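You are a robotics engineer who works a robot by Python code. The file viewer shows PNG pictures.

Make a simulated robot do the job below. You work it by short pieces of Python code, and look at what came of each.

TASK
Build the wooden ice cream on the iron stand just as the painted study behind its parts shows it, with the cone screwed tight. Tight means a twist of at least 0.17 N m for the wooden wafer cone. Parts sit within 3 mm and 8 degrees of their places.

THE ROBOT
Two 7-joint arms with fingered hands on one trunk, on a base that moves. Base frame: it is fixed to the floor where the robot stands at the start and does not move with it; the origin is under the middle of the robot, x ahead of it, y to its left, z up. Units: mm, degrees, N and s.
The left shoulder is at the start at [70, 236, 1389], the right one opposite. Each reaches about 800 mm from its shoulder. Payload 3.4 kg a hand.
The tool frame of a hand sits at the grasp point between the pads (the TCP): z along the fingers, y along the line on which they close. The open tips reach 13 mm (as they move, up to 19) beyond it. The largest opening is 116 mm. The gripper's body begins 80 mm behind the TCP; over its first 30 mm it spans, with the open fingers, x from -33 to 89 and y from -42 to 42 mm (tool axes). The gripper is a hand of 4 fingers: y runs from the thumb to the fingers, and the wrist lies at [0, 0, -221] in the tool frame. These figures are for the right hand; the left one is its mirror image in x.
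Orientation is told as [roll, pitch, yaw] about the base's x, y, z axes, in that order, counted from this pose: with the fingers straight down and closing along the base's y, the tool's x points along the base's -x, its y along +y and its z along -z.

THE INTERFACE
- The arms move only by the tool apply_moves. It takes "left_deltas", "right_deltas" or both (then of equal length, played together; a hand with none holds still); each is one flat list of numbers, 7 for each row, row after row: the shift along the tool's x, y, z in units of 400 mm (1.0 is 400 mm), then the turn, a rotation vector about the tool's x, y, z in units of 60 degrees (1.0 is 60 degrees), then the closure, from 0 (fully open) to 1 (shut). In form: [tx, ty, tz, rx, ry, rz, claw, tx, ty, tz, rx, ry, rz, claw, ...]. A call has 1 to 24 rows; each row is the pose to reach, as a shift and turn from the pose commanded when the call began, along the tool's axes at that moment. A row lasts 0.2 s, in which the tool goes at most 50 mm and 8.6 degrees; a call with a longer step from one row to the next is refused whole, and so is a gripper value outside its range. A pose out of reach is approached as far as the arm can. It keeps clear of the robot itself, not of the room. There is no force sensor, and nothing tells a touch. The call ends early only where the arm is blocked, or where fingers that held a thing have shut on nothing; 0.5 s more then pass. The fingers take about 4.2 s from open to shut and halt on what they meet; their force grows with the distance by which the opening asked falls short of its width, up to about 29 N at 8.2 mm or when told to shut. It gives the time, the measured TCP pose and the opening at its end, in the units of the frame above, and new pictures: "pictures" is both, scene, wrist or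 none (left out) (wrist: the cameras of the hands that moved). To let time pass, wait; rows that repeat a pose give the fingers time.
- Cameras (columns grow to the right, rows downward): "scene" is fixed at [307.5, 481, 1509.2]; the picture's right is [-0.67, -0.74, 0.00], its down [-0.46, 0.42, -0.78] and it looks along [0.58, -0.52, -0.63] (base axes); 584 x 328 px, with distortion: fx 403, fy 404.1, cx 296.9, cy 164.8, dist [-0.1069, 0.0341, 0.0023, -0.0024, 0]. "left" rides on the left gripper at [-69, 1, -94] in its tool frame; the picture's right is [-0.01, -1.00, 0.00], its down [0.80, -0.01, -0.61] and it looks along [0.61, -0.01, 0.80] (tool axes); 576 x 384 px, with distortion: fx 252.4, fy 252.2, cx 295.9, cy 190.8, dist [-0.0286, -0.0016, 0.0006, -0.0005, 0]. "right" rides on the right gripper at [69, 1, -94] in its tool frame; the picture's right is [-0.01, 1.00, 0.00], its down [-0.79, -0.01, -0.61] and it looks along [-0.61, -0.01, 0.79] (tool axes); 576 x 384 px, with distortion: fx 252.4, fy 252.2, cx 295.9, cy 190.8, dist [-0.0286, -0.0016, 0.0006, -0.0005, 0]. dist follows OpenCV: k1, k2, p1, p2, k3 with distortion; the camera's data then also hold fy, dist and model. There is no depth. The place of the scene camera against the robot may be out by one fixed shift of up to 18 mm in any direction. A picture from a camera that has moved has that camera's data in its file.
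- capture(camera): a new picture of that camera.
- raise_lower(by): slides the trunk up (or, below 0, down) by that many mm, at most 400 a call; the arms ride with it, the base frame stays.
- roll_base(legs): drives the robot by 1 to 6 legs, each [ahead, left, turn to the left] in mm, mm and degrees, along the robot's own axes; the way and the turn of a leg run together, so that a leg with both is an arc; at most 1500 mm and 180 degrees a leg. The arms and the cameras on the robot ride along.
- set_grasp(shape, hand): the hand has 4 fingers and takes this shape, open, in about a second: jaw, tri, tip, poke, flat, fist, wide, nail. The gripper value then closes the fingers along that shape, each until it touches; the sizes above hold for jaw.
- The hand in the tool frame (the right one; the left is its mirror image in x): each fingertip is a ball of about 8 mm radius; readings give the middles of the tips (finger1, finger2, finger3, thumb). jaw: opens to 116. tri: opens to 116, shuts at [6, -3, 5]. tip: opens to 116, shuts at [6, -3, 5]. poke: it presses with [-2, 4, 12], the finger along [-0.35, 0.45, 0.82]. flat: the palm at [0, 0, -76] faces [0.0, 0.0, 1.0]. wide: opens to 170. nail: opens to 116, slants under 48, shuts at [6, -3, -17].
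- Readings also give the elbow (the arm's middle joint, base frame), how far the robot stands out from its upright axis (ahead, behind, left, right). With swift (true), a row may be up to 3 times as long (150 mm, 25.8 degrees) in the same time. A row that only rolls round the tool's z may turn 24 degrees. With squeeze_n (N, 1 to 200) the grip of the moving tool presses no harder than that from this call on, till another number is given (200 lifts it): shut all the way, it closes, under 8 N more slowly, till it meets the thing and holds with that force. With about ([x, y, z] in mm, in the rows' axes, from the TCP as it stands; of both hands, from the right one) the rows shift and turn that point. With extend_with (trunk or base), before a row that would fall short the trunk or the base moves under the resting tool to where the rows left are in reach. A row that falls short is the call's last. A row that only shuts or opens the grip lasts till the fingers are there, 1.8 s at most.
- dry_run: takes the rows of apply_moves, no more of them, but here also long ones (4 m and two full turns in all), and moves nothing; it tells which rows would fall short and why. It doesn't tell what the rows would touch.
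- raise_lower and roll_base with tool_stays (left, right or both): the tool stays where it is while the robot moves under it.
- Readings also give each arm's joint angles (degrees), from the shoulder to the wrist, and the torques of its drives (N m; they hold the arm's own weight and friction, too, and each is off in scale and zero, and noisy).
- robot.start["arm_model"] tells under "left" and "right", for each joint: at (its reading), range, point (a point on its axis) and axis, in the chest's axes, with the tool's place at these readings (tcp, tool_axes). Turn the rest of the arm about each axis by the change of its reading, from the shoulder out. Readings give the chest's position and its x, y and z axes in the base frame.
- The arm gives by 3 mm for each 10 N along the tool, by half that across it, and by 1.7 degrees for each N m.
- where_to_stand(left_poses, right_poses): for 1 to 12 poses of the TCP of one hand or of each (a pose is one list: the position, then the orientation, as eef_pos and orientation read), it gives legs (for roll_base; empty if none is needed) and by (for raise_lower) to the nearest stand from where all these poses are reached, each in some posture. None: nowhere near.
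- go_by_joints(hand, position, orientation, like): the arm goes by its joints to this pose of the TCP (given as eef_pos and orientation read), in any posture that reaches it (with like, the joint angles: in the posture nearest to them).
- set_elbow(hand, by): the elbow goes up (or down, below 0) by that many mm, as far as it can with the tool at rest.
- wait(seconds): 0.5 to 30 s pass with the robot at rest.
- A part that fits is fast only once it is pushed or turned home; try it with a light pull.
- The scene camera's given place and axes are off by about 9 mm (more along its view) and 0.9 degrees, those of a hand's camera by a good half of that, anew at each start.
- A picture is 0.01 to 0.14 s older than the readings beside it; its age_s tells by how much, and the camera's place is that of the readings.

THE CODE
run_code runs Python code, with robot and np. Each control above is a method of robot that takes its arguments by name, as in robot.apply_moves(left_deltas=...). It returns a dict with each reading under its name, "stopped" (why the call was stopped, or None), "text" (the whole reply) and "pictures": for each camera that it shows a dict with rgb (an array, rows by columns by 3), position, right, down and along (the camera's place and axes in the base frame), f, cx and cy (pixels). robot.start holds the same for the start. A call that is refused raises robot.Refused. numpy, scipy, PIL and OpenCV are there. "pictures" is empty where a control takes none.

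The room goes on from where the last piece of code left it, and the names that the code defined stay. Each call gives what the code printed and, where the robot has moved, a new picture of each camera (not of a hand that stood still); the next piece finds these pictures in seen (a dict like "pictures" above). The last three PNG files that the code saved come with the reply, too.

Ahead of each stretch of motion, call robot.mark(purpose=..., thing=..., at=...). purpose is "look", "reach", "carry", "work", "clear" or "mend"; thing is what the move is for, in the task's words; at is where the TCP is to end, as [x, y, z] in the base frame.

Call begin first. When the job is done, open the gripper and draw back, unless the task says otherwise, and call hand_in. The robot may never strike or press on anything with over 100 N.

Request:
begin()

```text
The code runs in /workdir/runs/start0.
time: 0.0
left_eef_pos: [448.0, 212.7, 1086.8]
left_orientation: [0.0, 0.1, 0.0]
left_grip_width: 116.0
left_shape: jaw
left_fingertips: [[-18.2, 65.8, 4.3], [19.3, 65.8, 5.2], [19.1, -65.9, 5.3], [-19.0, -66.4, 4.6]]
left_joint angles: [54.0, 50.6, -61.3, 108.8, -111.1, 96.3, -38.7]
left_joint torques: [10.21, 2.24, 6.23, 2.72, 0.04, -0.11, -0.08]
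left_elbow: [233.0, 431.0, 1286.4]
right_eef_pos: [510.6, -110.5, 1065.9]
right_orientation: [-0.1, 0.1, 0.0]
right_grip_width: 115.8
right_shape: jaw
right_fingertips: [[19.3, 66.1, 4.7], [-19.2, 66.1, 5.0], [-19.1, -66.2, 5.0], [18.5, -66.1, 5.2]]
right_joint angles: [36.3, 4.0, -26.8, 84.8, 20.5, -115.3, -60.7]
right_joint torques: [16.81, -2.76, 1.44, 2.51, 0.22, -0.01, 0.02]
right_elbow: [253.2, -242.0, 1183.7]
trunk travel left (down, up): [-895.0, 45.0]
robot x, y, heading: [0.0, -1.2, 0.1]
stands out: [559.0, 263.0, 507.0, 305.0]
chest position: [4.4, 1.1, 1389.7]
chest axes: [[1.0, 0.0, -0.0029], [0.0, 1.0, -0.0007], [0.0029, 0.0007, 1.0]]
at 0 s; pictures: scene, right, left
```

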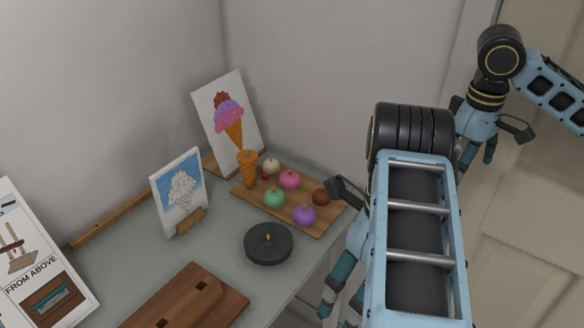

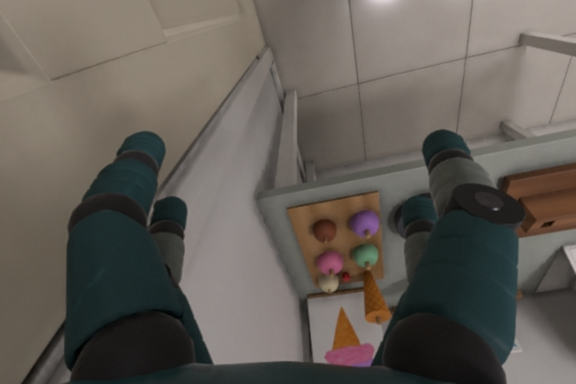

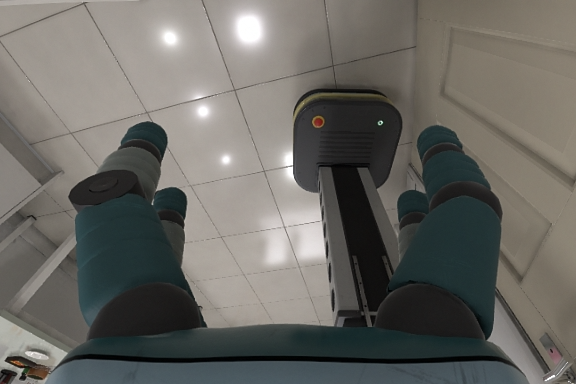

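```python
import numpy as np, cv2
from PIL import Image
s=robot.start
print(s.keys())
for k,v in s.items():
    if k not in('pictures',): print(k, v)
for c,p in s['pictures'].items():
    print(c,{k:(v if k!='rgb' else v.shape) for k,v in p.items()})
def crop(p,x0,y0,x1,y1,sc,name):
    im=p['rgb'] if isinstance(p,dict) else p
    im=np.asarray(im)[y0:y1,x0:x1]
    Image.fromarray(cv2.resize(im,None,fx=sc,fy=sc,interpolation=cv2.INTER_CUBIC)).save(name)
crop(s['pictures']['scene'],180,60,360,280,5,'a.png')
crop(s['pictures']['right'],270,170,450,384,5,'b.png')
```

```text
dict_keys(['stopped', 'text', 'time', 'left_eef_pos', 'left_orientation', 'left_grip_width', 'left_shape', 'left_fingertips', 'left_joint angles', 'left_joint torques', 'left_elbow', 'right_eef_pos', 'right_orientation', 'right_grip_width', 'right_shape', 'right_fingertips', 'right_joint angles', 'right_joint torques', 'right_elbow', 'trunk travel left (down, up)', 'robot x, y, heading', 'stands out', 'chest position', 'chest axes', 'pictures', 'arm_model'])
stopped None
text time: 0.0
left_eef_pos: [448.0, 212.7, 1086.8]
left_orientation: [0.0, 0.1, 0.0]
left_grip_width: 116.0
left_shape: jaw
left_fingertips: [[-18.2, 65.8, 4.3], [19.3, 65.8, 5.2], [19.1, -65.9, 5.3], [-19.0, -66.4, 4.6]]
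left_joint angles: [54.0, 50.6, -61.3, 108.8, -111.1, 96.3, -38.7]
left_joint torques: [10.21, 2.24, 6.23, 2.72, 0.04, -0.11, -0.08]
left_elbow: [233.0, 431.0, 1286.4]
right_eef_pos: [510.6, -110.5, 1065.9]
right_orientation: [-0.1, 0.1, 0.0]
right_grip_width: 115.8
right_shape: jaw
right_fingertips: [[19.3, 66.1, 4.7], [-19.2, 66.1, 5.0], [-19.1, -66.2, 5.0], [18.5, -66.1, 5.2]]
right_joint angles: [36.3, 4.0, -26.8, 84.8, 20.5, -115.3, -60.7]
right_joint torques: [16.81, -2.76, 1.44, 2.51, 0.22, -0.01, 0.02]
right_elbow: [253.2, -242.0, 1183.7]
trunk travel left (down, up): [-895.0, 45.0]
robot x, y, heading: [0.0, -1.2, 0.1]
stands out: [559.0, 263.0, 507.0, 305.0]
chest position: [4.4, 1.1, 1389.7]
chest axes: [[1.0, 0.0, -0.0029], [0.0, 1.0, -0.0007], [0.0029, 0.0007, 1.0]]
time 0.0
left_eef_pos [448.0, 212.7, 1086.8]
left_orientation [0.0, 0.1, 0.0]
left_grip_width 116.0
left_shape jaw
left_fingertips [[-18.2, 65.8, 4.3], [19.3, 65.8, 5.2], [19.1, -65.9, 5.3], [-19.0, -66.4, 4.6]]
left_joint angles [54.0, 50.6, -61.3, 108.8, -111.1, 96.3, -38.7]
left_joint torques [10.21, 2.24, 6.23, 2.72, 0.04, -0.11, -0.08]
left_elbow [233.0, 431.0, 1286.4]
right_eef_pos [510.6, -110.5, 1065.9]
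right_orientation [-0.1, 0.1, 0.0]
right_grip_width 115.8
right_shape jaw
right_fingertips [[19.3, 66.1, 4.7], [-19.2, 66.1, 5.0], [-19.1, -66.2, 5.0], [18.5, -66.1, 5.2]]
right_joint angles [36.3, 4.0, -26.8, 84.8, 20.5, -115.3, -60.7]
right_joint torques [16.81, -2.76, 1.44, 2.51, 0.22, -0.01, 0.02]
right_elbow [253.2, -242.0, 1183.7]
trunk travel left (down, up) [-895.0, 45.0]
robot x, y, heading [0.0, -1.2, 0.1]
stands out [559.0, 263.0, 507.0, 305.0]
chest position [4.4, 1.1, 1389.7]
chest axes [[1.0, 0.0, -0.0029], [0.0, 1.0, -0.0007], [0.0029, 0.0007, 1.0]]
arm_model {'left': {'at': [53.96, 50.64, -61.28, 108.79, -111.12, 96.29, -38.71], 'range': [[-66.0, 170.0], [-23.0, 147.0], [-147.0, 147.0], [2.0, 144.0], [-164.0, 164.0], [-115.0, 115.0], [-172.0, 172.0]], 'point': [[66.0, 168.2, 0.4], [66.0, 235.1, 0.5], [108.2, 298.5, -30.0], [230.4, 430.7, -101.3], [312.4, 371.2, -100.6], [440.6, 211.1, -77.6], [440.8, 211.2, -132.6]], 'axis': [[0.0, -1.0, -0.0007], [0.586, -0.0006, 0.8103], [-0.5139, -0.7734, 0.3711], [-0.2129, -0.3041, -0.9285], [-0.6212, 0.7756, -0.1116], [0.7802, 0.6255, 0.0042], [-0.0046, -0.0011, 1.0]], 'slides': [False, False, False, False, False, False, False], 'tcp': [441.6, 211.4, -299.0], 'tool_axes': [[-1.0, -0.0002, -0.0046], [-0.0002, 1.0, 0.0011], [0.0046, 0.0011, -1.0]]}, 'right': {'at': [36.33, 3.97, -26.82, 84.8, 20.49, -115.3, -60.72], 'range': [[-66.0, 170.0], [-23.0, 147.0], [-147.0, 147.0], [2.0, 144.0], [-164.0, 164.0], [-115.0, 115.0], [-172.0, 172.0]], 'point': [[66.0, -170.2, 0.2], [66.0, -237.1, 0.1], [114.7, -242.7, -65.7], [249.4, -243.0, -204.7], [340.9, -203.2, -187.1], [503.2, -112.0, -98.1], [503.5, -112.0, -153.1]], 'axis': [[0.0, -1.0, -0.0007], [-0.8039, 0.0004, -0.5947], [0.5933, -0.0686, -0.802], [0.326, -0.8905, 0.3174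], [0.7868, 0.4417, 0.4312], [0.4888, -0.8724, 0.0017], [0.0045, 0.0006, -1.0]], 'slides': [False, False, False, False, False, False, False], 'tcp': [504.2, -111.9, -319.5], 'tool_axes': [[-1.0, 0.0003, -0.0045], [0.0003, 1.0, 0.0006], [0.0045, 0.0006, -1.0]]}}
scene {'position': array([ 307.5,  481. , 1509.2]), 'right': array([-0.671 , -0.7414,  0.    ]), 'down': array([-0.4649,  0.4207, -0.779 ]), 'along': array([ 0.5776, -0.5227, -0.627 ]), 'f': 403.0, 'cx': 296.9, 'cy': 164.8, 'fy': 404.1, 'dist': array([-0.1069,  0.0341,  0.0023, -0.0024,  0.    ]), 'model': 'radial', 'age_s': 0.115, 'rgb': (328, 584, 3)}
right {'position': array([ 440.9, -109.2, 1159.7]), 'right': array([ 0.0081,  1.    , -0.0014]), 'down': array([ 0.7968, -0.0057,  0.6042]), 'along': array([ 0.6042, -0.0061, -0.7968]), 'f': 252.4, 'cx': 295.9, 'cy': 190.8, 'fy': 252.2, 'dist': array([-0.0286, -0.0016,  0.0006, -0.0005,  0.    ]), 'model': 'radial', 'age_s': 0.116, 'rgb': (384, 576, 3)}
left {'position': array([ 517.8,  214. , 1180.7]), 'right': array([ 0.0102, -1.    , -0.    ]), 'down': array([-0.7939, -0.008 ,  0.608 ]), 'along': array([-0.6079, -0.0062, -0.7939]), 'f': 252.4, 'cx': 295.9, 'cy': 190.8, 'fy': 252.2, 'dist': array([-0.0286, -0.0016,  0.0006, -0.0005,  0.    ]), 'model': 'radial', 'age_s': 0.086, 'rgb': (384, 576, 3)}
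at 0 s; pictures: a.png, b.png
```

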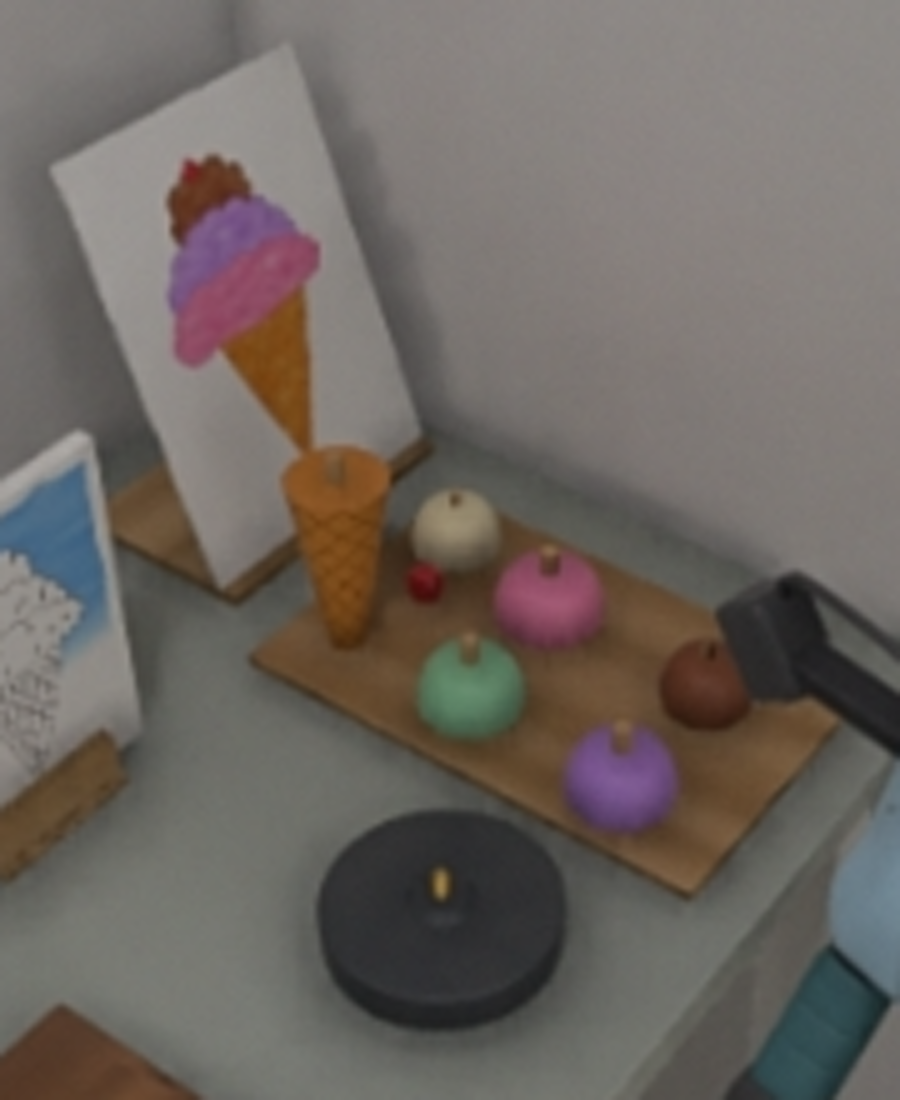

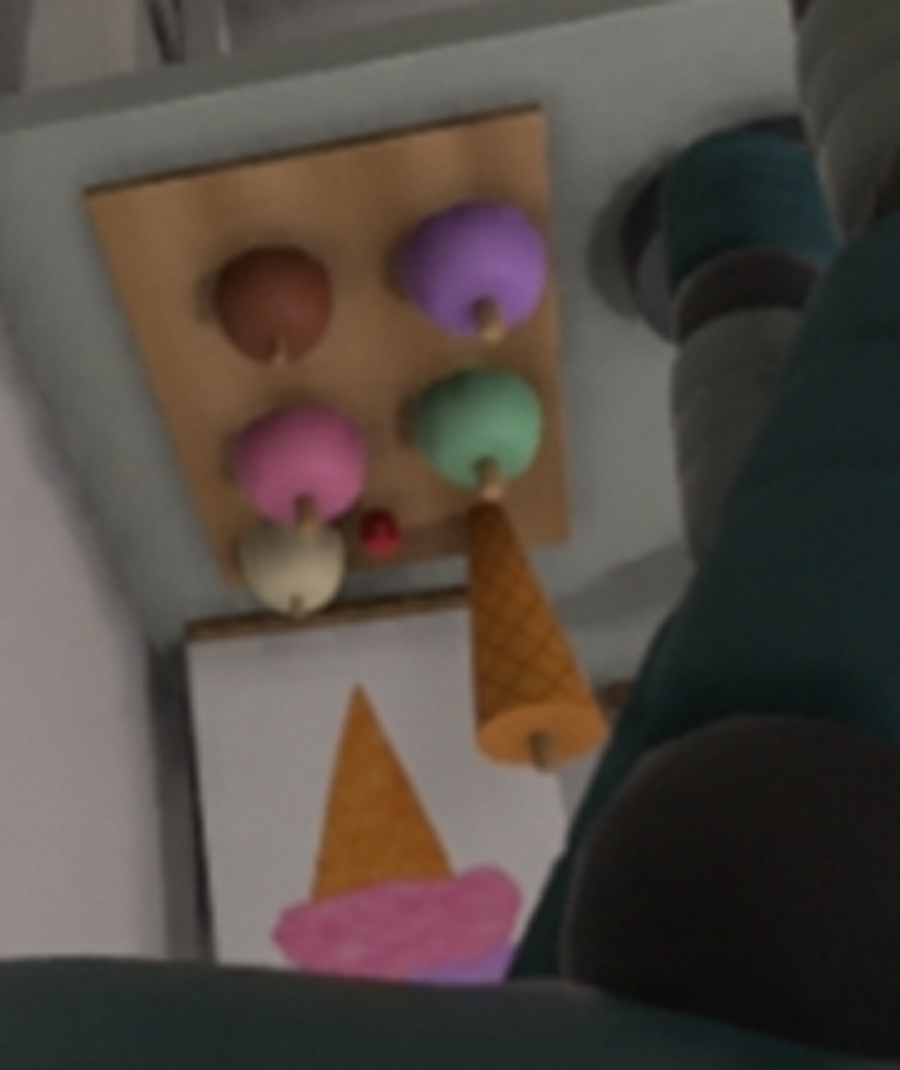

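```python
from scipy.spatial.transform import Rotation as Rot
def K(p): return np.array([[p['f'],0,p['cx']],[0,p.get('fy',p['f']),p['cy']],[0,0,1.]])
def Rc(p): 
    M=np.array([p['right'],p['down'],p['along']]).T
    u,_,vt=np.linalg.svd(M); return u@vt
def ray(p,u,v):
    n=cv2.undistortPoints(np.array([[[u,v]]],float),K(p),np.array(p['dist'],float))[0,0]
    d=Rc(p)@np.array([n[0],n[1],1.]); return np.array(p['position'],float),d/np.linalg.norm(d)
def proj(p,X):
    X=np.atleast_2d(np.array(X,float)); Xc=(X-p['position'])@Rc(p)
    return cv2.projectPoints(Xc,np.zeros(3),np.zeros(3),K(p),np.array(p['dist'],float))[0][:,0]
def tri(*obs):
    A=np.zeros((3,3));b=np.zeros(3);rs=[]
    for p,u,v in obs:
        o,d=ray(p,u,v);M=np.eye(3)-np.outer(d,d);A+=M;b+=M@o;rs.append((o,M))
    X=np.linalg.solve(A,b)
    return X,[round(float(np.linalg.norm(M@(X-o))),1) for o,M in rs]
def onz(p,u,v,z):
    o,d=ray(p,u,v); return o+d*(z-o[2])/d[2]
def cap(c,n=8):
    ps=[robot.capture(camera=c)['pictures'][c] for i in range(n)]
    p=dict(ps[-1]); p['rgb']=np.clip(np.mean([q['rgb'].astype(float) for q in ps],0)+.5,0,255).astype(np.uint8)
    for k in('position','right','down','along'): p[k]=np.mean([q[k] for q in ps],0)
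    return p
np.set_printoptions(precision=2,suppress=True)
S0=cap('scene');R0=cap('right')
r=robot.capture(camera='scene');print(r['text'])
def sa(u,v):return 180+(u+.5)/5-.5,60+(v+.5)/5-.5
def sb(u,v):return 270+(u+.5)/5-.5,170+(v+.5)/5-.5
pts={'purple':((621,778),(476,268)),'green':((470,688),(478,427)),'pink':((549,598),(301,463)),'brown':((706,684),(273,302)),'van':((456,530),(293,563)),'cherry':((425,583),(379,533)),'conetop':((337,478),(541,733)),'conepeg':((333,453),(546,768)),'purplepeg':((623,724),(490,333)),'pinkpeg':((549,550),(307,525)),'greenpeg':((470,637),(492,492)),
'b1':((690,893),(541,108)),'b2':((251,657),(568,542)),'conebot':((347,640),(484,505))}
for k,(a,b) in pts.items():
    print(k,*tri((S0,*sa(*a)),(R0,*sb(*b))))
crop(S0,185,60,275,170,10,'a.png')
crop(S0,0,0,584,328,2.5,'b.png')
crop(R0,0,0,576,384,2.5,'c.png')
```

```text
taken
purple [789.98  19.8  812.67] [5.1, 5.1]
green [884.53  35.18 814.23] [5.4, 5.4]
pink [910.4  -39.53 813.04] [5.5, 5.5]
brown [810.77 -57.5  810.11] [5.2, 5.2]
van [985.98 -37.98 814.33] [5.4, 5.4]
cherry [963.68   1.24 813.07] [5.4, 5.4]
conetop [960.43  52.62 910.79] [5.7, 5.7]
conepeg [963.12  51.87 923.89] [5.8, 5.8]
purplepeg [791.28  17.95 845.66] [5.5, 5.5]
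pinkpeg [911.02 -40.3  844.63] [5.6, 5.6]
greenpeg [884.59  33.82 847.4 ] [5.3, 5.3]
b1 [724.13  36.29 798.58] [6.0, 6.0]
b2 [986.44  97.91 803.93] [5.5, 5.5]
conebot [963.53  53.08 800.99] [7.8, 7.8]
at 0 s; pictures: a.png, b.png, c.png
```

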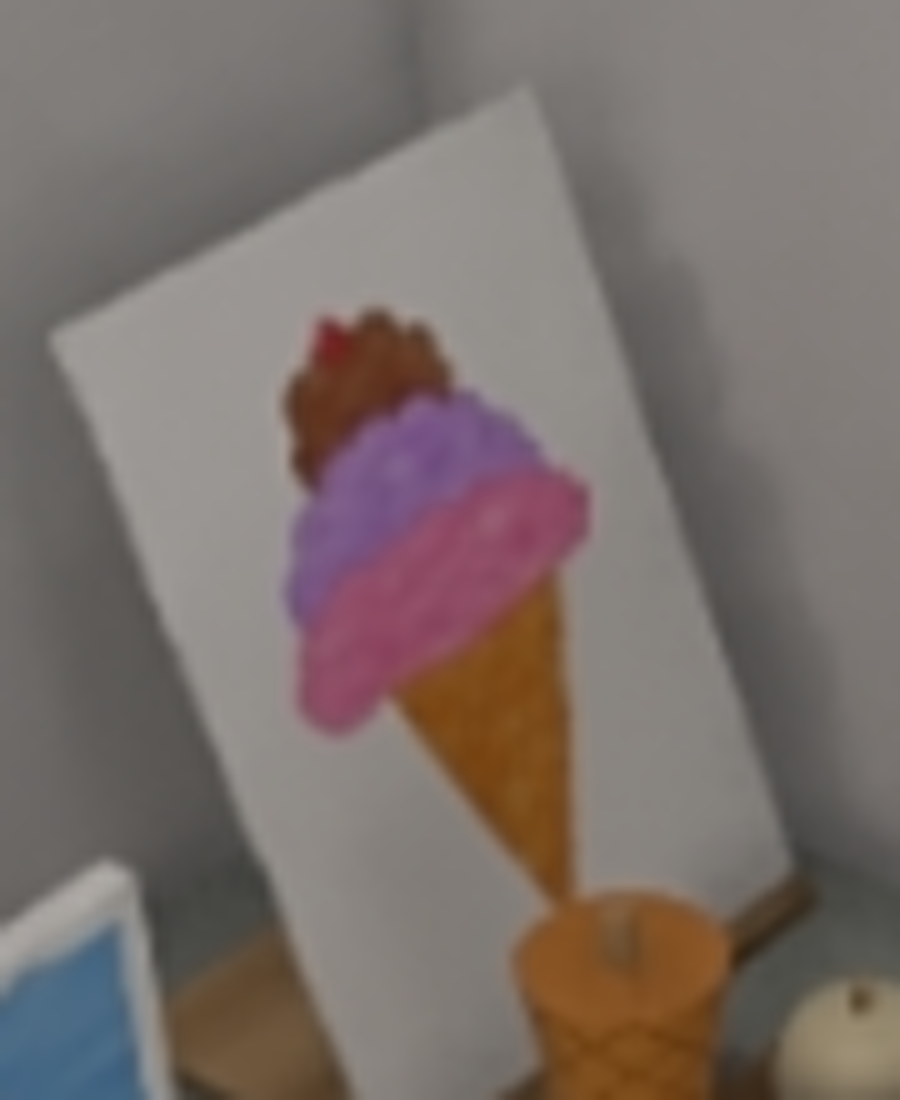

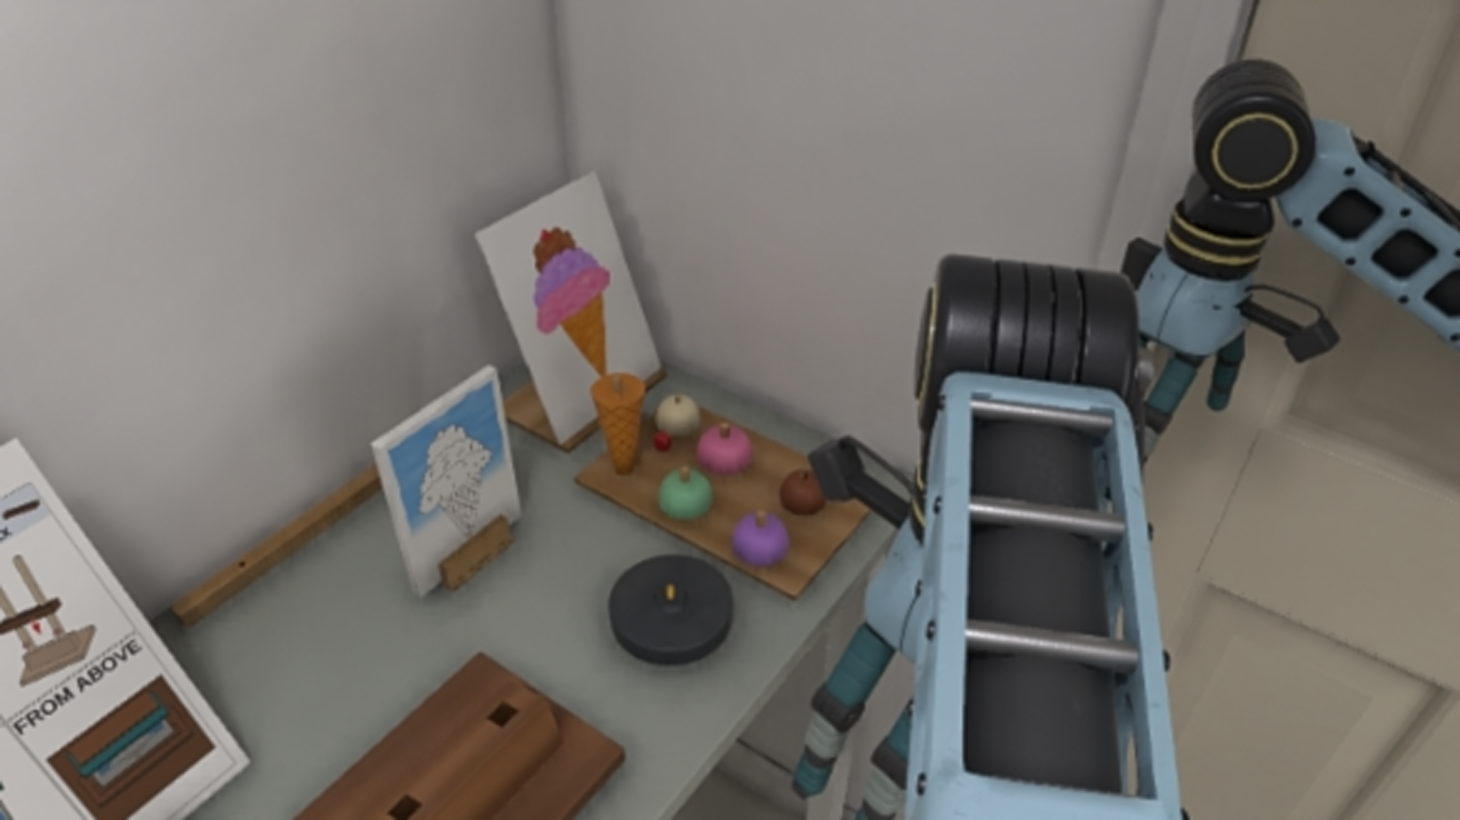

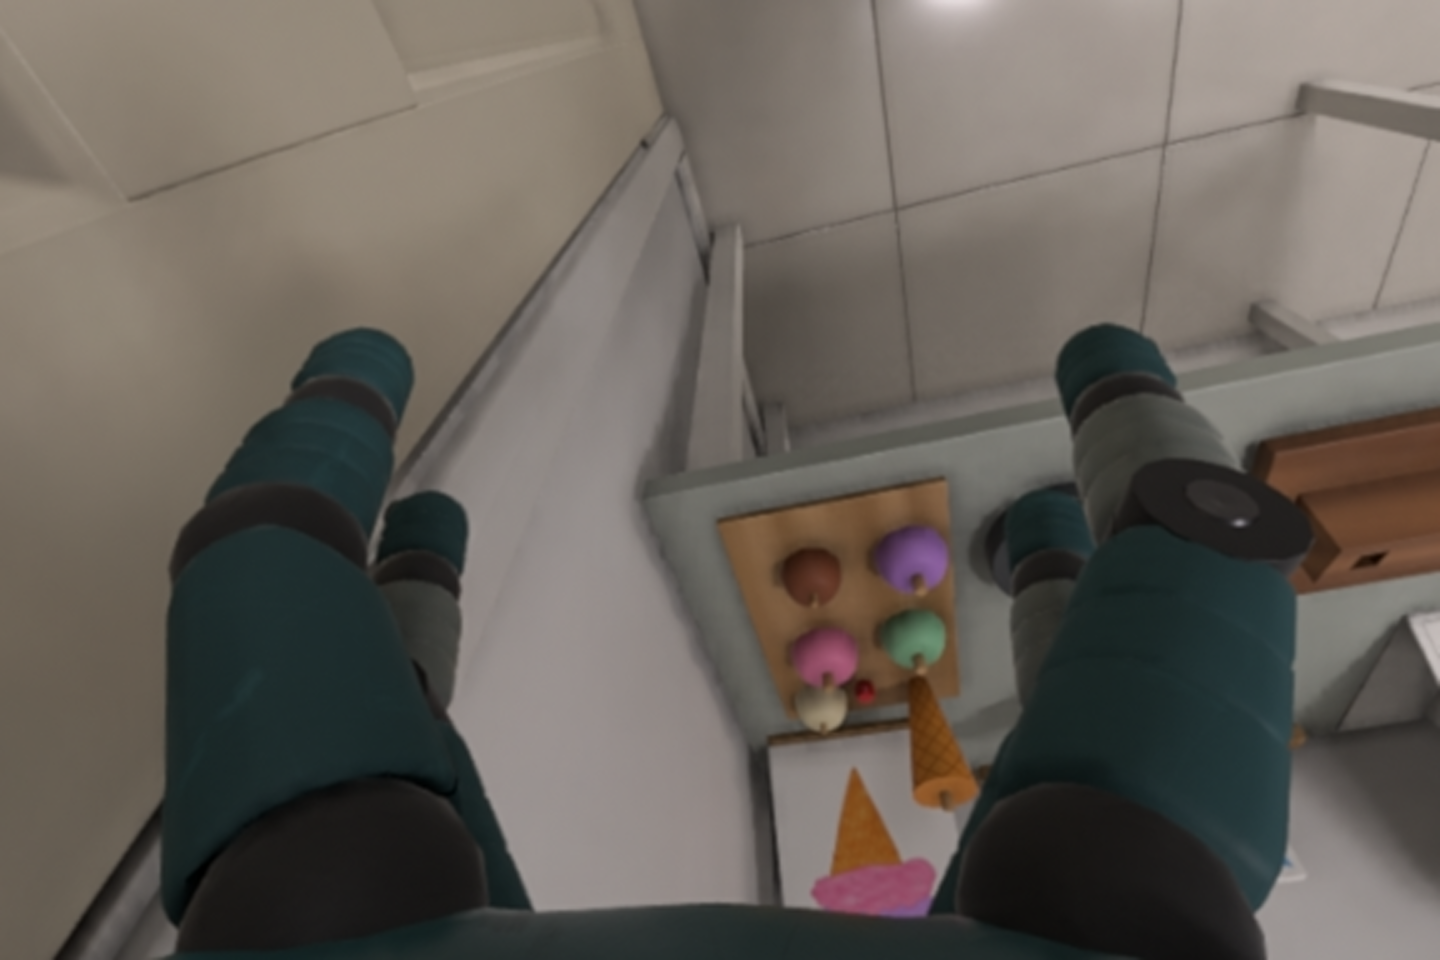

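```python
def s25(u,v):return (u+.5)/2.5-.5,(v+.5)/2.5-.5
zt=790
for n,uv in {'table corner':(645,497),'edge2':(1440,340),'back corner':(755,752)}.items(): print(n,onz(R0,*s25(*uv),zt))
for n,uv in {'floor wall1':(680,150),'floor wall2':(710,235),'door floor':(665,112),'door floor2':(630,0)}.items(): print(n,onz(R0,*s25(*uv),0))
for n,uv in {'edge a':(665,818),'edge b':(890,545),'wall a':(670,365),'wall b':(810,445),'easel l':(420,597),'easel r':(520,520),'study l':(567,448),'study r':(665,375),'wood':(482,655),'wood2':(625,757),'back':(185,622),'back2':(378,485)}.items(): print(n,onz(S0,*s25(*uv),zt))
for z in (805,815,825,835,845): print(z,onz(S0,*sa(442,905),z),onz(S0,*sa(441,870),z),onz(S0,*sa(318,905),z)-onz(S0,*sa(567,905),z))
for z in (950,1000,1050): print('easel top',onz(S0,*s25(492,368),z),onz(S0,*s25(375,445),z),'study top',onz(S0,*s25(477,235),z),onz(S0,*s25(595,172),z))
crop(S0,230,205,310,280,12,'a.png')
crop(S0,225,140,345,235,10,'b.png')
```

```text
table corner [ 738.92 -184.09  790.  ]
edge2 [610.83 346.95 790.  ]
back corner [1101.95  -99.02  790.  ]
floor wall1 [ 633.96 -212.99    0.  ]
floor wall2 [ 773.39 -168.12    0.  ]
door floor [ 577.55 -233.65    0.  ]
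door floor2 [ 428.73 -274.33    0.  ]
edge a [643.42 257.34 790.  ]
edge b [719.83 -87.15 790.  ]
wall a [1097.49 -114.79  790.  ]
wall b [ 879.09 -135.33  790.  ]
easel l [969.65 289.73 790.  ]
easel r [993.49 163.84 790.  ]
study l [1053.77   65.15  790.  ]
study r [1085.75  -97.66  790.  ]
wood [872.35 280.87 790.  ]
wood2 [706.57 247.85 790.  ]
back [1089.05  472.    790.  ]
back2 [1139.13  248.62  790.  ]
805 [797.63 125.64 805.  ] [814.22 112.79 805.  ] [75.59 83.88 -0.  ]
815 [790.67 130.68 815.  ] [807.02 118.02 815.  ] [74.52 82.68  0.  ]
825 [783.71 135.73 825.  ] [799.83 123.25 825.  ] [73.45 81.49  0.  ]
835 [776.75 140.77 835.  ] [792.63 128.48 835.  ] [72.37 80.3   0.  ]
845 [769.79 145.82 845.  ] [785.43 133.71 845.  ] [71.3  79.11  0.  ]
easel top [1031.23  144.96  950.  ] [1002.8   279.12  950.  ] study top [1268.4    22.94  950.  ] [1310.87 -173.13  950.  ]
easel top [ 966.52  175.01 1000.  ] [ 940.63  297.17 1000.  ] study top [1182.48   63.89 1000.  ] [1221.15 -114.64 1000.  ]
easel top [ 901.81  205.06 1050.  ] [ 878.46  315.22 1050.  ] study top [1096.56  104.85 1050.  ] [1131.44  -56.15 1050.  ]
at 0 s; pictures: a.png, b.png
```

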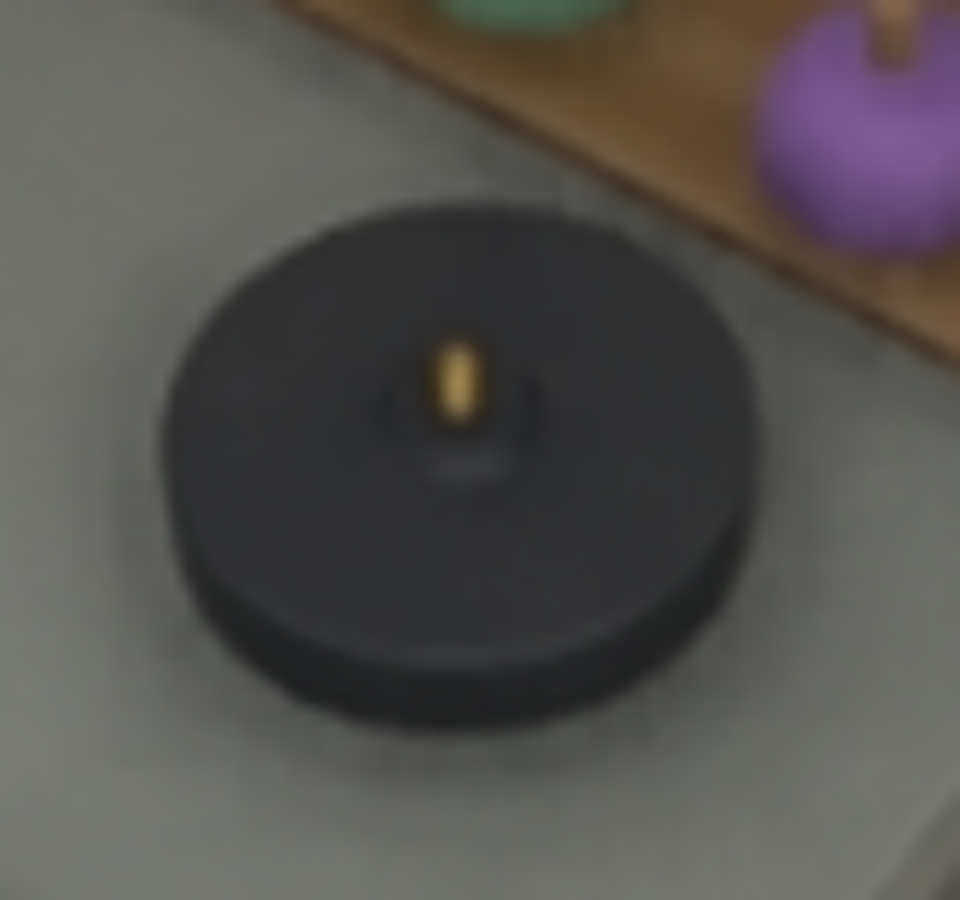

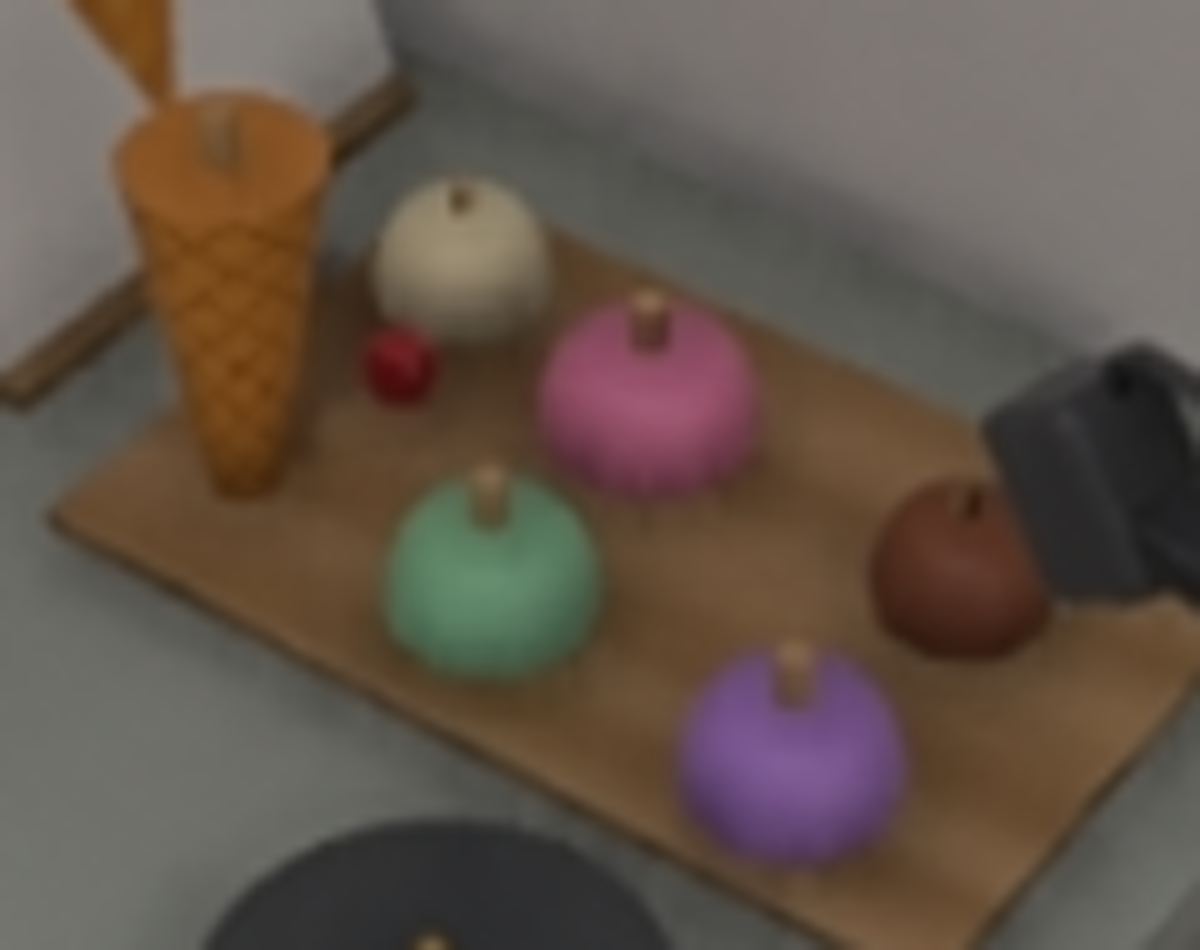

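```python
L0=cap('left')
crop(L0,0,0,576,384,2.5,'a.png')
th=np.radians(13.4);U=np.array([np.cos(th),np.sin(th),0]);V=np.array([-np.sin(th),np.cos(th),0])
uv=lambda X:np.array([X@U,X@V,X[2]])
for n,q in {'leg':(1303,97),'leg back':(1255,312),'leg r':(725,230)}.items(): X=onz(R0,*s25(*q),0);print(n,X,uv(X))
for z in (0,150,250):
  print(z,[onz(L0,*q,z) for q in [(296,100),(385,92),(295,185),(402,125),(320,166),(368,166)]])
print('sheet',onz(S0,*s25(247,762),790),[onz(S0,*s25(15,440),z) for z in (950,1000,1050,1100)])
print('sheet R',onz(R0,*s25(1408,615),790))
poses=[[961,53,900,0,0,13],[964,1,810,0,0,13],[910,-40,812,0,0,13],[811,-57,812,0,0,13],[785,130,920,0,0,13],[785,130,1070,0,0,13]]
print(robot.where_to_stand(right_poses=poses))
```

```text
leg [548.9  802.78   0.  ] [720.   653.72   0.  ]
leg back [918.72 894.06   0.  ] [1100.91  656.81    0.  ]
leg r [ 764.87 -141.04    0.  ] [ 711.36 -314.46    0.  ]
0 [array([144.13, 209.63,   0.  ]), array([ 186.4 , -196.21,    0.  ]), array([-344.03,  210.42,    0.  ]), array([  29.23, -315.65,    0.  ]), array([-213.55,   74.37,    0.  ]), array([-210.43, -189.69,    0.  ])]
150 [array([191.61, 210.18, 150.  ]), array([ 228.5, -144.1,  150. ]), array([-234.54,  210.87,  150.  ]), array([  91.3 , -248.36,  150.  ]), array([-120.63,   92.11,  150.  ]), array([-117.91, -138.4 ,  150.  ])]
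250 [array([223.25, 210.55, 250.  ]), array([ 256.57, -109.35,  250.  ]), array([-161.55,  211.18,  250.  ]), array([ 132.68, -203.5 ,  250.  ]), array([-58.69, 103.94, 250.  ]), array([ -56.24, -104.21,  250.  ])]
sheet [905.92 483.8  790.  ] [array([1233.08,  523.53,  950.  ]), array([1150.32,  519.72, 1000.  ]), array([1067.56,  515.92, 1050.  ]), array([ 984.8 ,  512.12, 1100.  ])]
sheet R [883.92 502.27 790.  ]
{'stopped': None, 'text': 'legs: [[525.0, 150.0, 0.0]]\nby: -100.0', 'legs': [[525.0, 150.0, 0.0]], 'by': -100.0, 'pictures': {}}
at 0 s; pictures: scene, a.png
```

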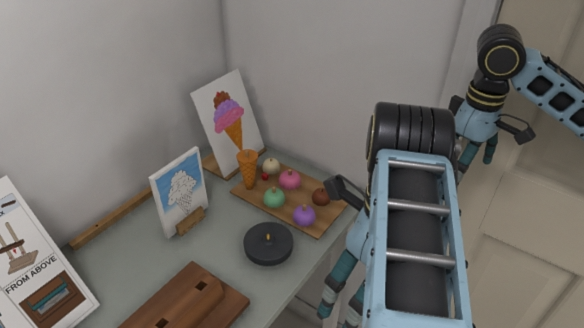

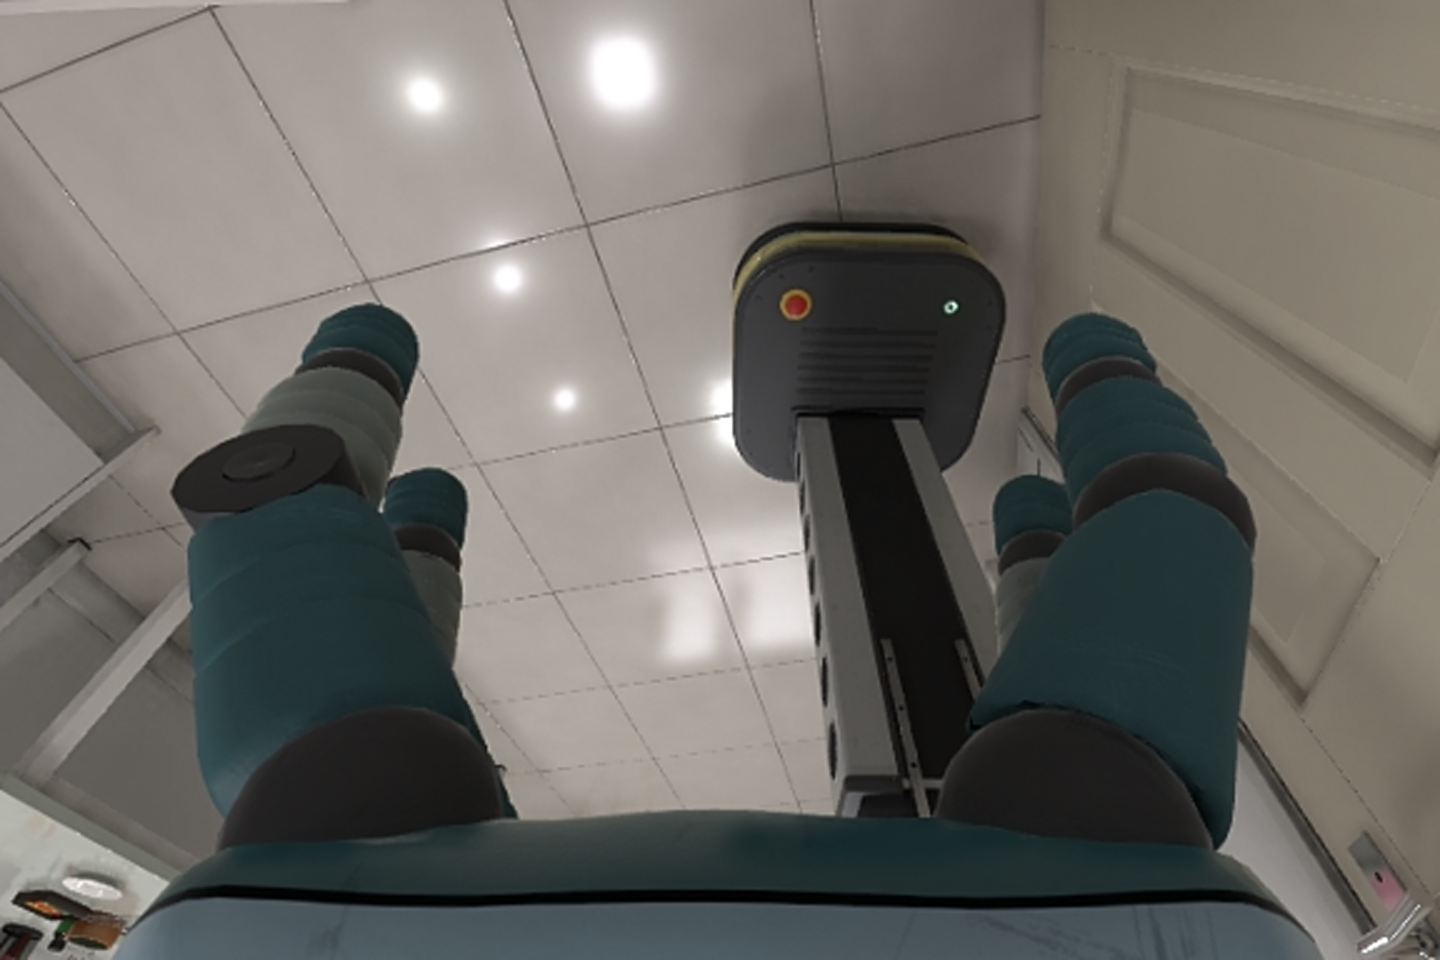

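```python
from scipy.optimize import least_squares
AM=s['arm_model']
R00=np.diag([-1.,1,-1])
def Rori(o): return Rot.from_euler('xyz',o,degrees=True).as_matrix()@R00
def oriR(R): return Rot.from_matrix(R@R00.T).as_euler('xyz',degrees=True)
def fk(q,h='right'):
    m=AM[h];R=np.eye(3);t=np.zeros(3);P=[]
    for i in range(7):
        a=np.array(m['axis'][i]);a=a/np.linalg.norm(a);p=np.array(m['point'][i])
        P.append(R@p+t)
        Ri=Rot.from_rotvec(a*np.radians(q[i]-m['at'][i])).as_matrix()
        t=R@(p-Ri@p)+t;R=R@Ri
    return R@np.array(m['tcp'])+t,R@np.array(m['tool_axes']).T,np.array(P)
rng=np.array(AM['right']['range'])
def ik(p,R,chest,q3,q0=None):
    def f(x):
        q=np.r_[x[:2],q3,x[2:]];a,b,_=fk(q)
        return np.r_[a+chest-p,200*Rot.from_matrix(b@R.T).as_rotvec()]
    idx=[0,1,3,4,5,6]
    r=least_squares(f,np.array([40,20,70,30,-100,-60.]),bounds=(rng[idx,0],rng[idx,1]),max_nfev=40)
    q=np.r_[r.x[:2],q3,r.x[2:]]
    return q,np.linalg.norm(r.fun),fk(q)[2][3]+chest
P=fk(AM['right']['at'])[2];print(np.linalg.norm(P[3]-P[1]),np.linalg.norm(P[5]-P[3]))
for chest in ([394,255,1260],[444,270,1320],[474,280,1360]):
  print(chest)
  for n,p in {'cherry':[964,1,808],'brown':[811,-57,812],'brownup':[811,-30,1000],'stand':[785,130,915],'top':[785,130,1065]}.items():
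    out=[]
    for q3 in (0,-25,-50,-75):
        q,e,el=ik(np.array(p,float),Rori([0,0,13]),np.array(chest),q3)
        if e<1: out.append((q.round().astype(int).tolist(),int(uv(el)[1])))
    print(' ',n,out)
```

```text
274.97892646528385 304.858983794147
[394, 255, 1260]
  cherry [([41, 2, 0, 45, 1, -87, -104], -144), ([44, 13, -25, 45, 26, -85, -95], -182), ([50, 21, -50, 45, 48, -79, -87], -212), ([59, 25, -75, 45, 69, -72, -83], -229)]
  brown [([4, 17, 0, 97, 17, -101, -101], -176), ([11, 43, -25, 97, 43, -89, -80], -276), ([26, 56, -50, 97, 57, -77, -70], -319), ([45, 61, -75, 97, 65, -69, -65], -336)]
  brownup [([30, 51, -25, 116, 63, -113, -64], -315), ([49, 65, -50, 116, 76, -99, -59], -347), ([70, 69, -75, 116, 82, -90, -57], -355)]
  stand [([33, 32, -50, 113, 47, -107, -45], -246), ([55, 41, -75, 113, 63, -92, -35], -288)]
  top [([80, 43, -75, 119, 88, -101, -29], -302)]
[444, 270, 1320]
  cherry [([29, 4, 0, 54, 3, -83, -105], -140), ([32, 17, -25, 54, 27, -80, -94], -188), ([39, 26, -50, 54, 47, -73, -85], -225), ([50, 31, -75, 54, 66, -65, -79], -245)]
  brown [([-7, 20, 0, 97, 20, -90, -101], -176), ([0, 46, -25, 97, 41, -78, -80], -273), ([15, 58, -50, 97, 52, -67, -70], -315), ([34, 63, -75, 97, 59, -59, -64], -332)]
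  brownup [([14, 65, -25, 124, 65, -96, -62], -335), ([35, 75, -50, 124, 72, -86, -58], -352), ([58, 78, -75, 124, 75, -80, -56], -357)]
  stand [([-2, 12, -25, 119, 11, -112, -73], -132), ([19, 37, -50, 119, 39, -100, -46], -250), ([42, 46, -75, 119, 52, -87, -34], -292)]
  top [([43, 41, -50, 131, 66, -115, -31], -282), ([68, 50, -75, 131, 78, -97, -25], -316)]
[474, 280, 1360]
  cherry [([23, 5, 0, 55, 5, -78, -106], -137), ([26, 18, -25, 55, 27, -75, -94], -186), ([34, 27, -50, 55, 47, -68, -85], -223), ([45, 32, -75, 55, 64, -60, -79], -244)]
  brown [([-12, 21, 0, 94, 21, -82, -102], -172), ([-6, 45, -25, 94, 39, -70, -81], -265), ([9, 58, -50, 94, 49, -60, -70], -306), ([28, 62, -75, 94, 55, -53, -63], -324)]
  brownup [([-10, 39, 0, 126, 40, -109, -80], -247), ([3, 72, -25, 126, 62, -84, -61], -339), ([25, 79, -50, 126, 67, -77, -57], -351), ([48, 81, -75, 126, 69, -73, -56], -355)]
  stand [([-10, 15, -25, 119, 9, -104, -73], -135), ([11, 39, -50, 119, 33, -93, -47], -249), ([34, 48, -75, 119, 45, -83, -34], -290)]
  top [([32, 45, -50, 136, 58, -110, -32], -286), ([58, 54, -75, 136, 69, -95, -24], -319)]
at 0 s; pictures: none, as the robot has not moved
```

```python
robot.mark(purpose="reach",thing="wooden wafer cone",at=[961,53,900])
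r=robot.roll_base(legs=[[215,156,0]])
print(r['text'])
S1=cap('scene');R1=cap('right');st1=r
print({k:v for k,v in S1.items() if k!='rgb'})
crop(R1,0,0,576,384,2.5,'a.png');crop(S1,0,0,584,328,2.5,'b.png')
```

```text
time: 2.5
left_eef_pos: [666.9, 369.0, 1086.4]
left_orientation: [-0.1, 0.2, 0.0]
left_grip_width: 116.0
left_shape: jaw
left_fingertips: [[-18.2, 65.8, 4.3], [19.3, 65.8, 5.2], [19.1, -65.9, 5.3], [-19.0, -66.4, 4.6]]
left_joint angles: [54.0, 50.5, -61.3, 108.6, -111.1, 96.3, -38.7]
left_joint torques: [9.93, 2.23, 6.38, 2.95, 0.09, -0.07, -0.02]
left_elbow: [452.7, 586.7, 1285.8]
right_eef_pos: [727.8, 46.8, 1066.3]
right_orientation: [-0.1, 0.2, 0.0]
right_grip_width: 115.8
right_shape: jaw
right_fingertips: [[19.3, 66.1, 4.7], [-19.2, 66.1, 5.0], [-19.1, -66.2, 5.0], [18.5, -66.1, 5.2]]
right_joint angles: [36.4, 3.9, -26.8, 84.6, 20.5, -115.4, -60.7]
right_joint torques: [16.06, -2.33, 1.43, 3.11, 0.1, 0.0, 0.08]
right_elbow: [470.2, -87.5, 1184.0]
trunk travel left (down, up): [-895.0, 45.0]
robot x, y, heading: [220.3, 155.0, 0.0]
stands out: [562.0, 263.0, 507.0, 304.0]
chest position: [223.0, 157.9, 1388.8]
chest axes: [[1.0, -0.0001, -0.0042], [0.0, 1.0, -0.0016], [0.0042, 0.0016, 1.0]]
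{'position': array([ 307.5,  481. , 1509.2]), 'right': array([-0.67, -0.74,  0.  ]), 'down': array([-0.46,  0.42, -0.78]), 'along': array([ 0.58, -0.52, -0.63]), 'f': 403.0, 'cx': 296.9, 'cy': 164.8, 'fy': 404.1, 'dist': array([-0.11,  0.03,  0.  , -0.  ,  0.  ]), 'model': 'radial', 'age_s': 0.109}
at 2 s; pictures: scene, right, left, a.png, b.png
```

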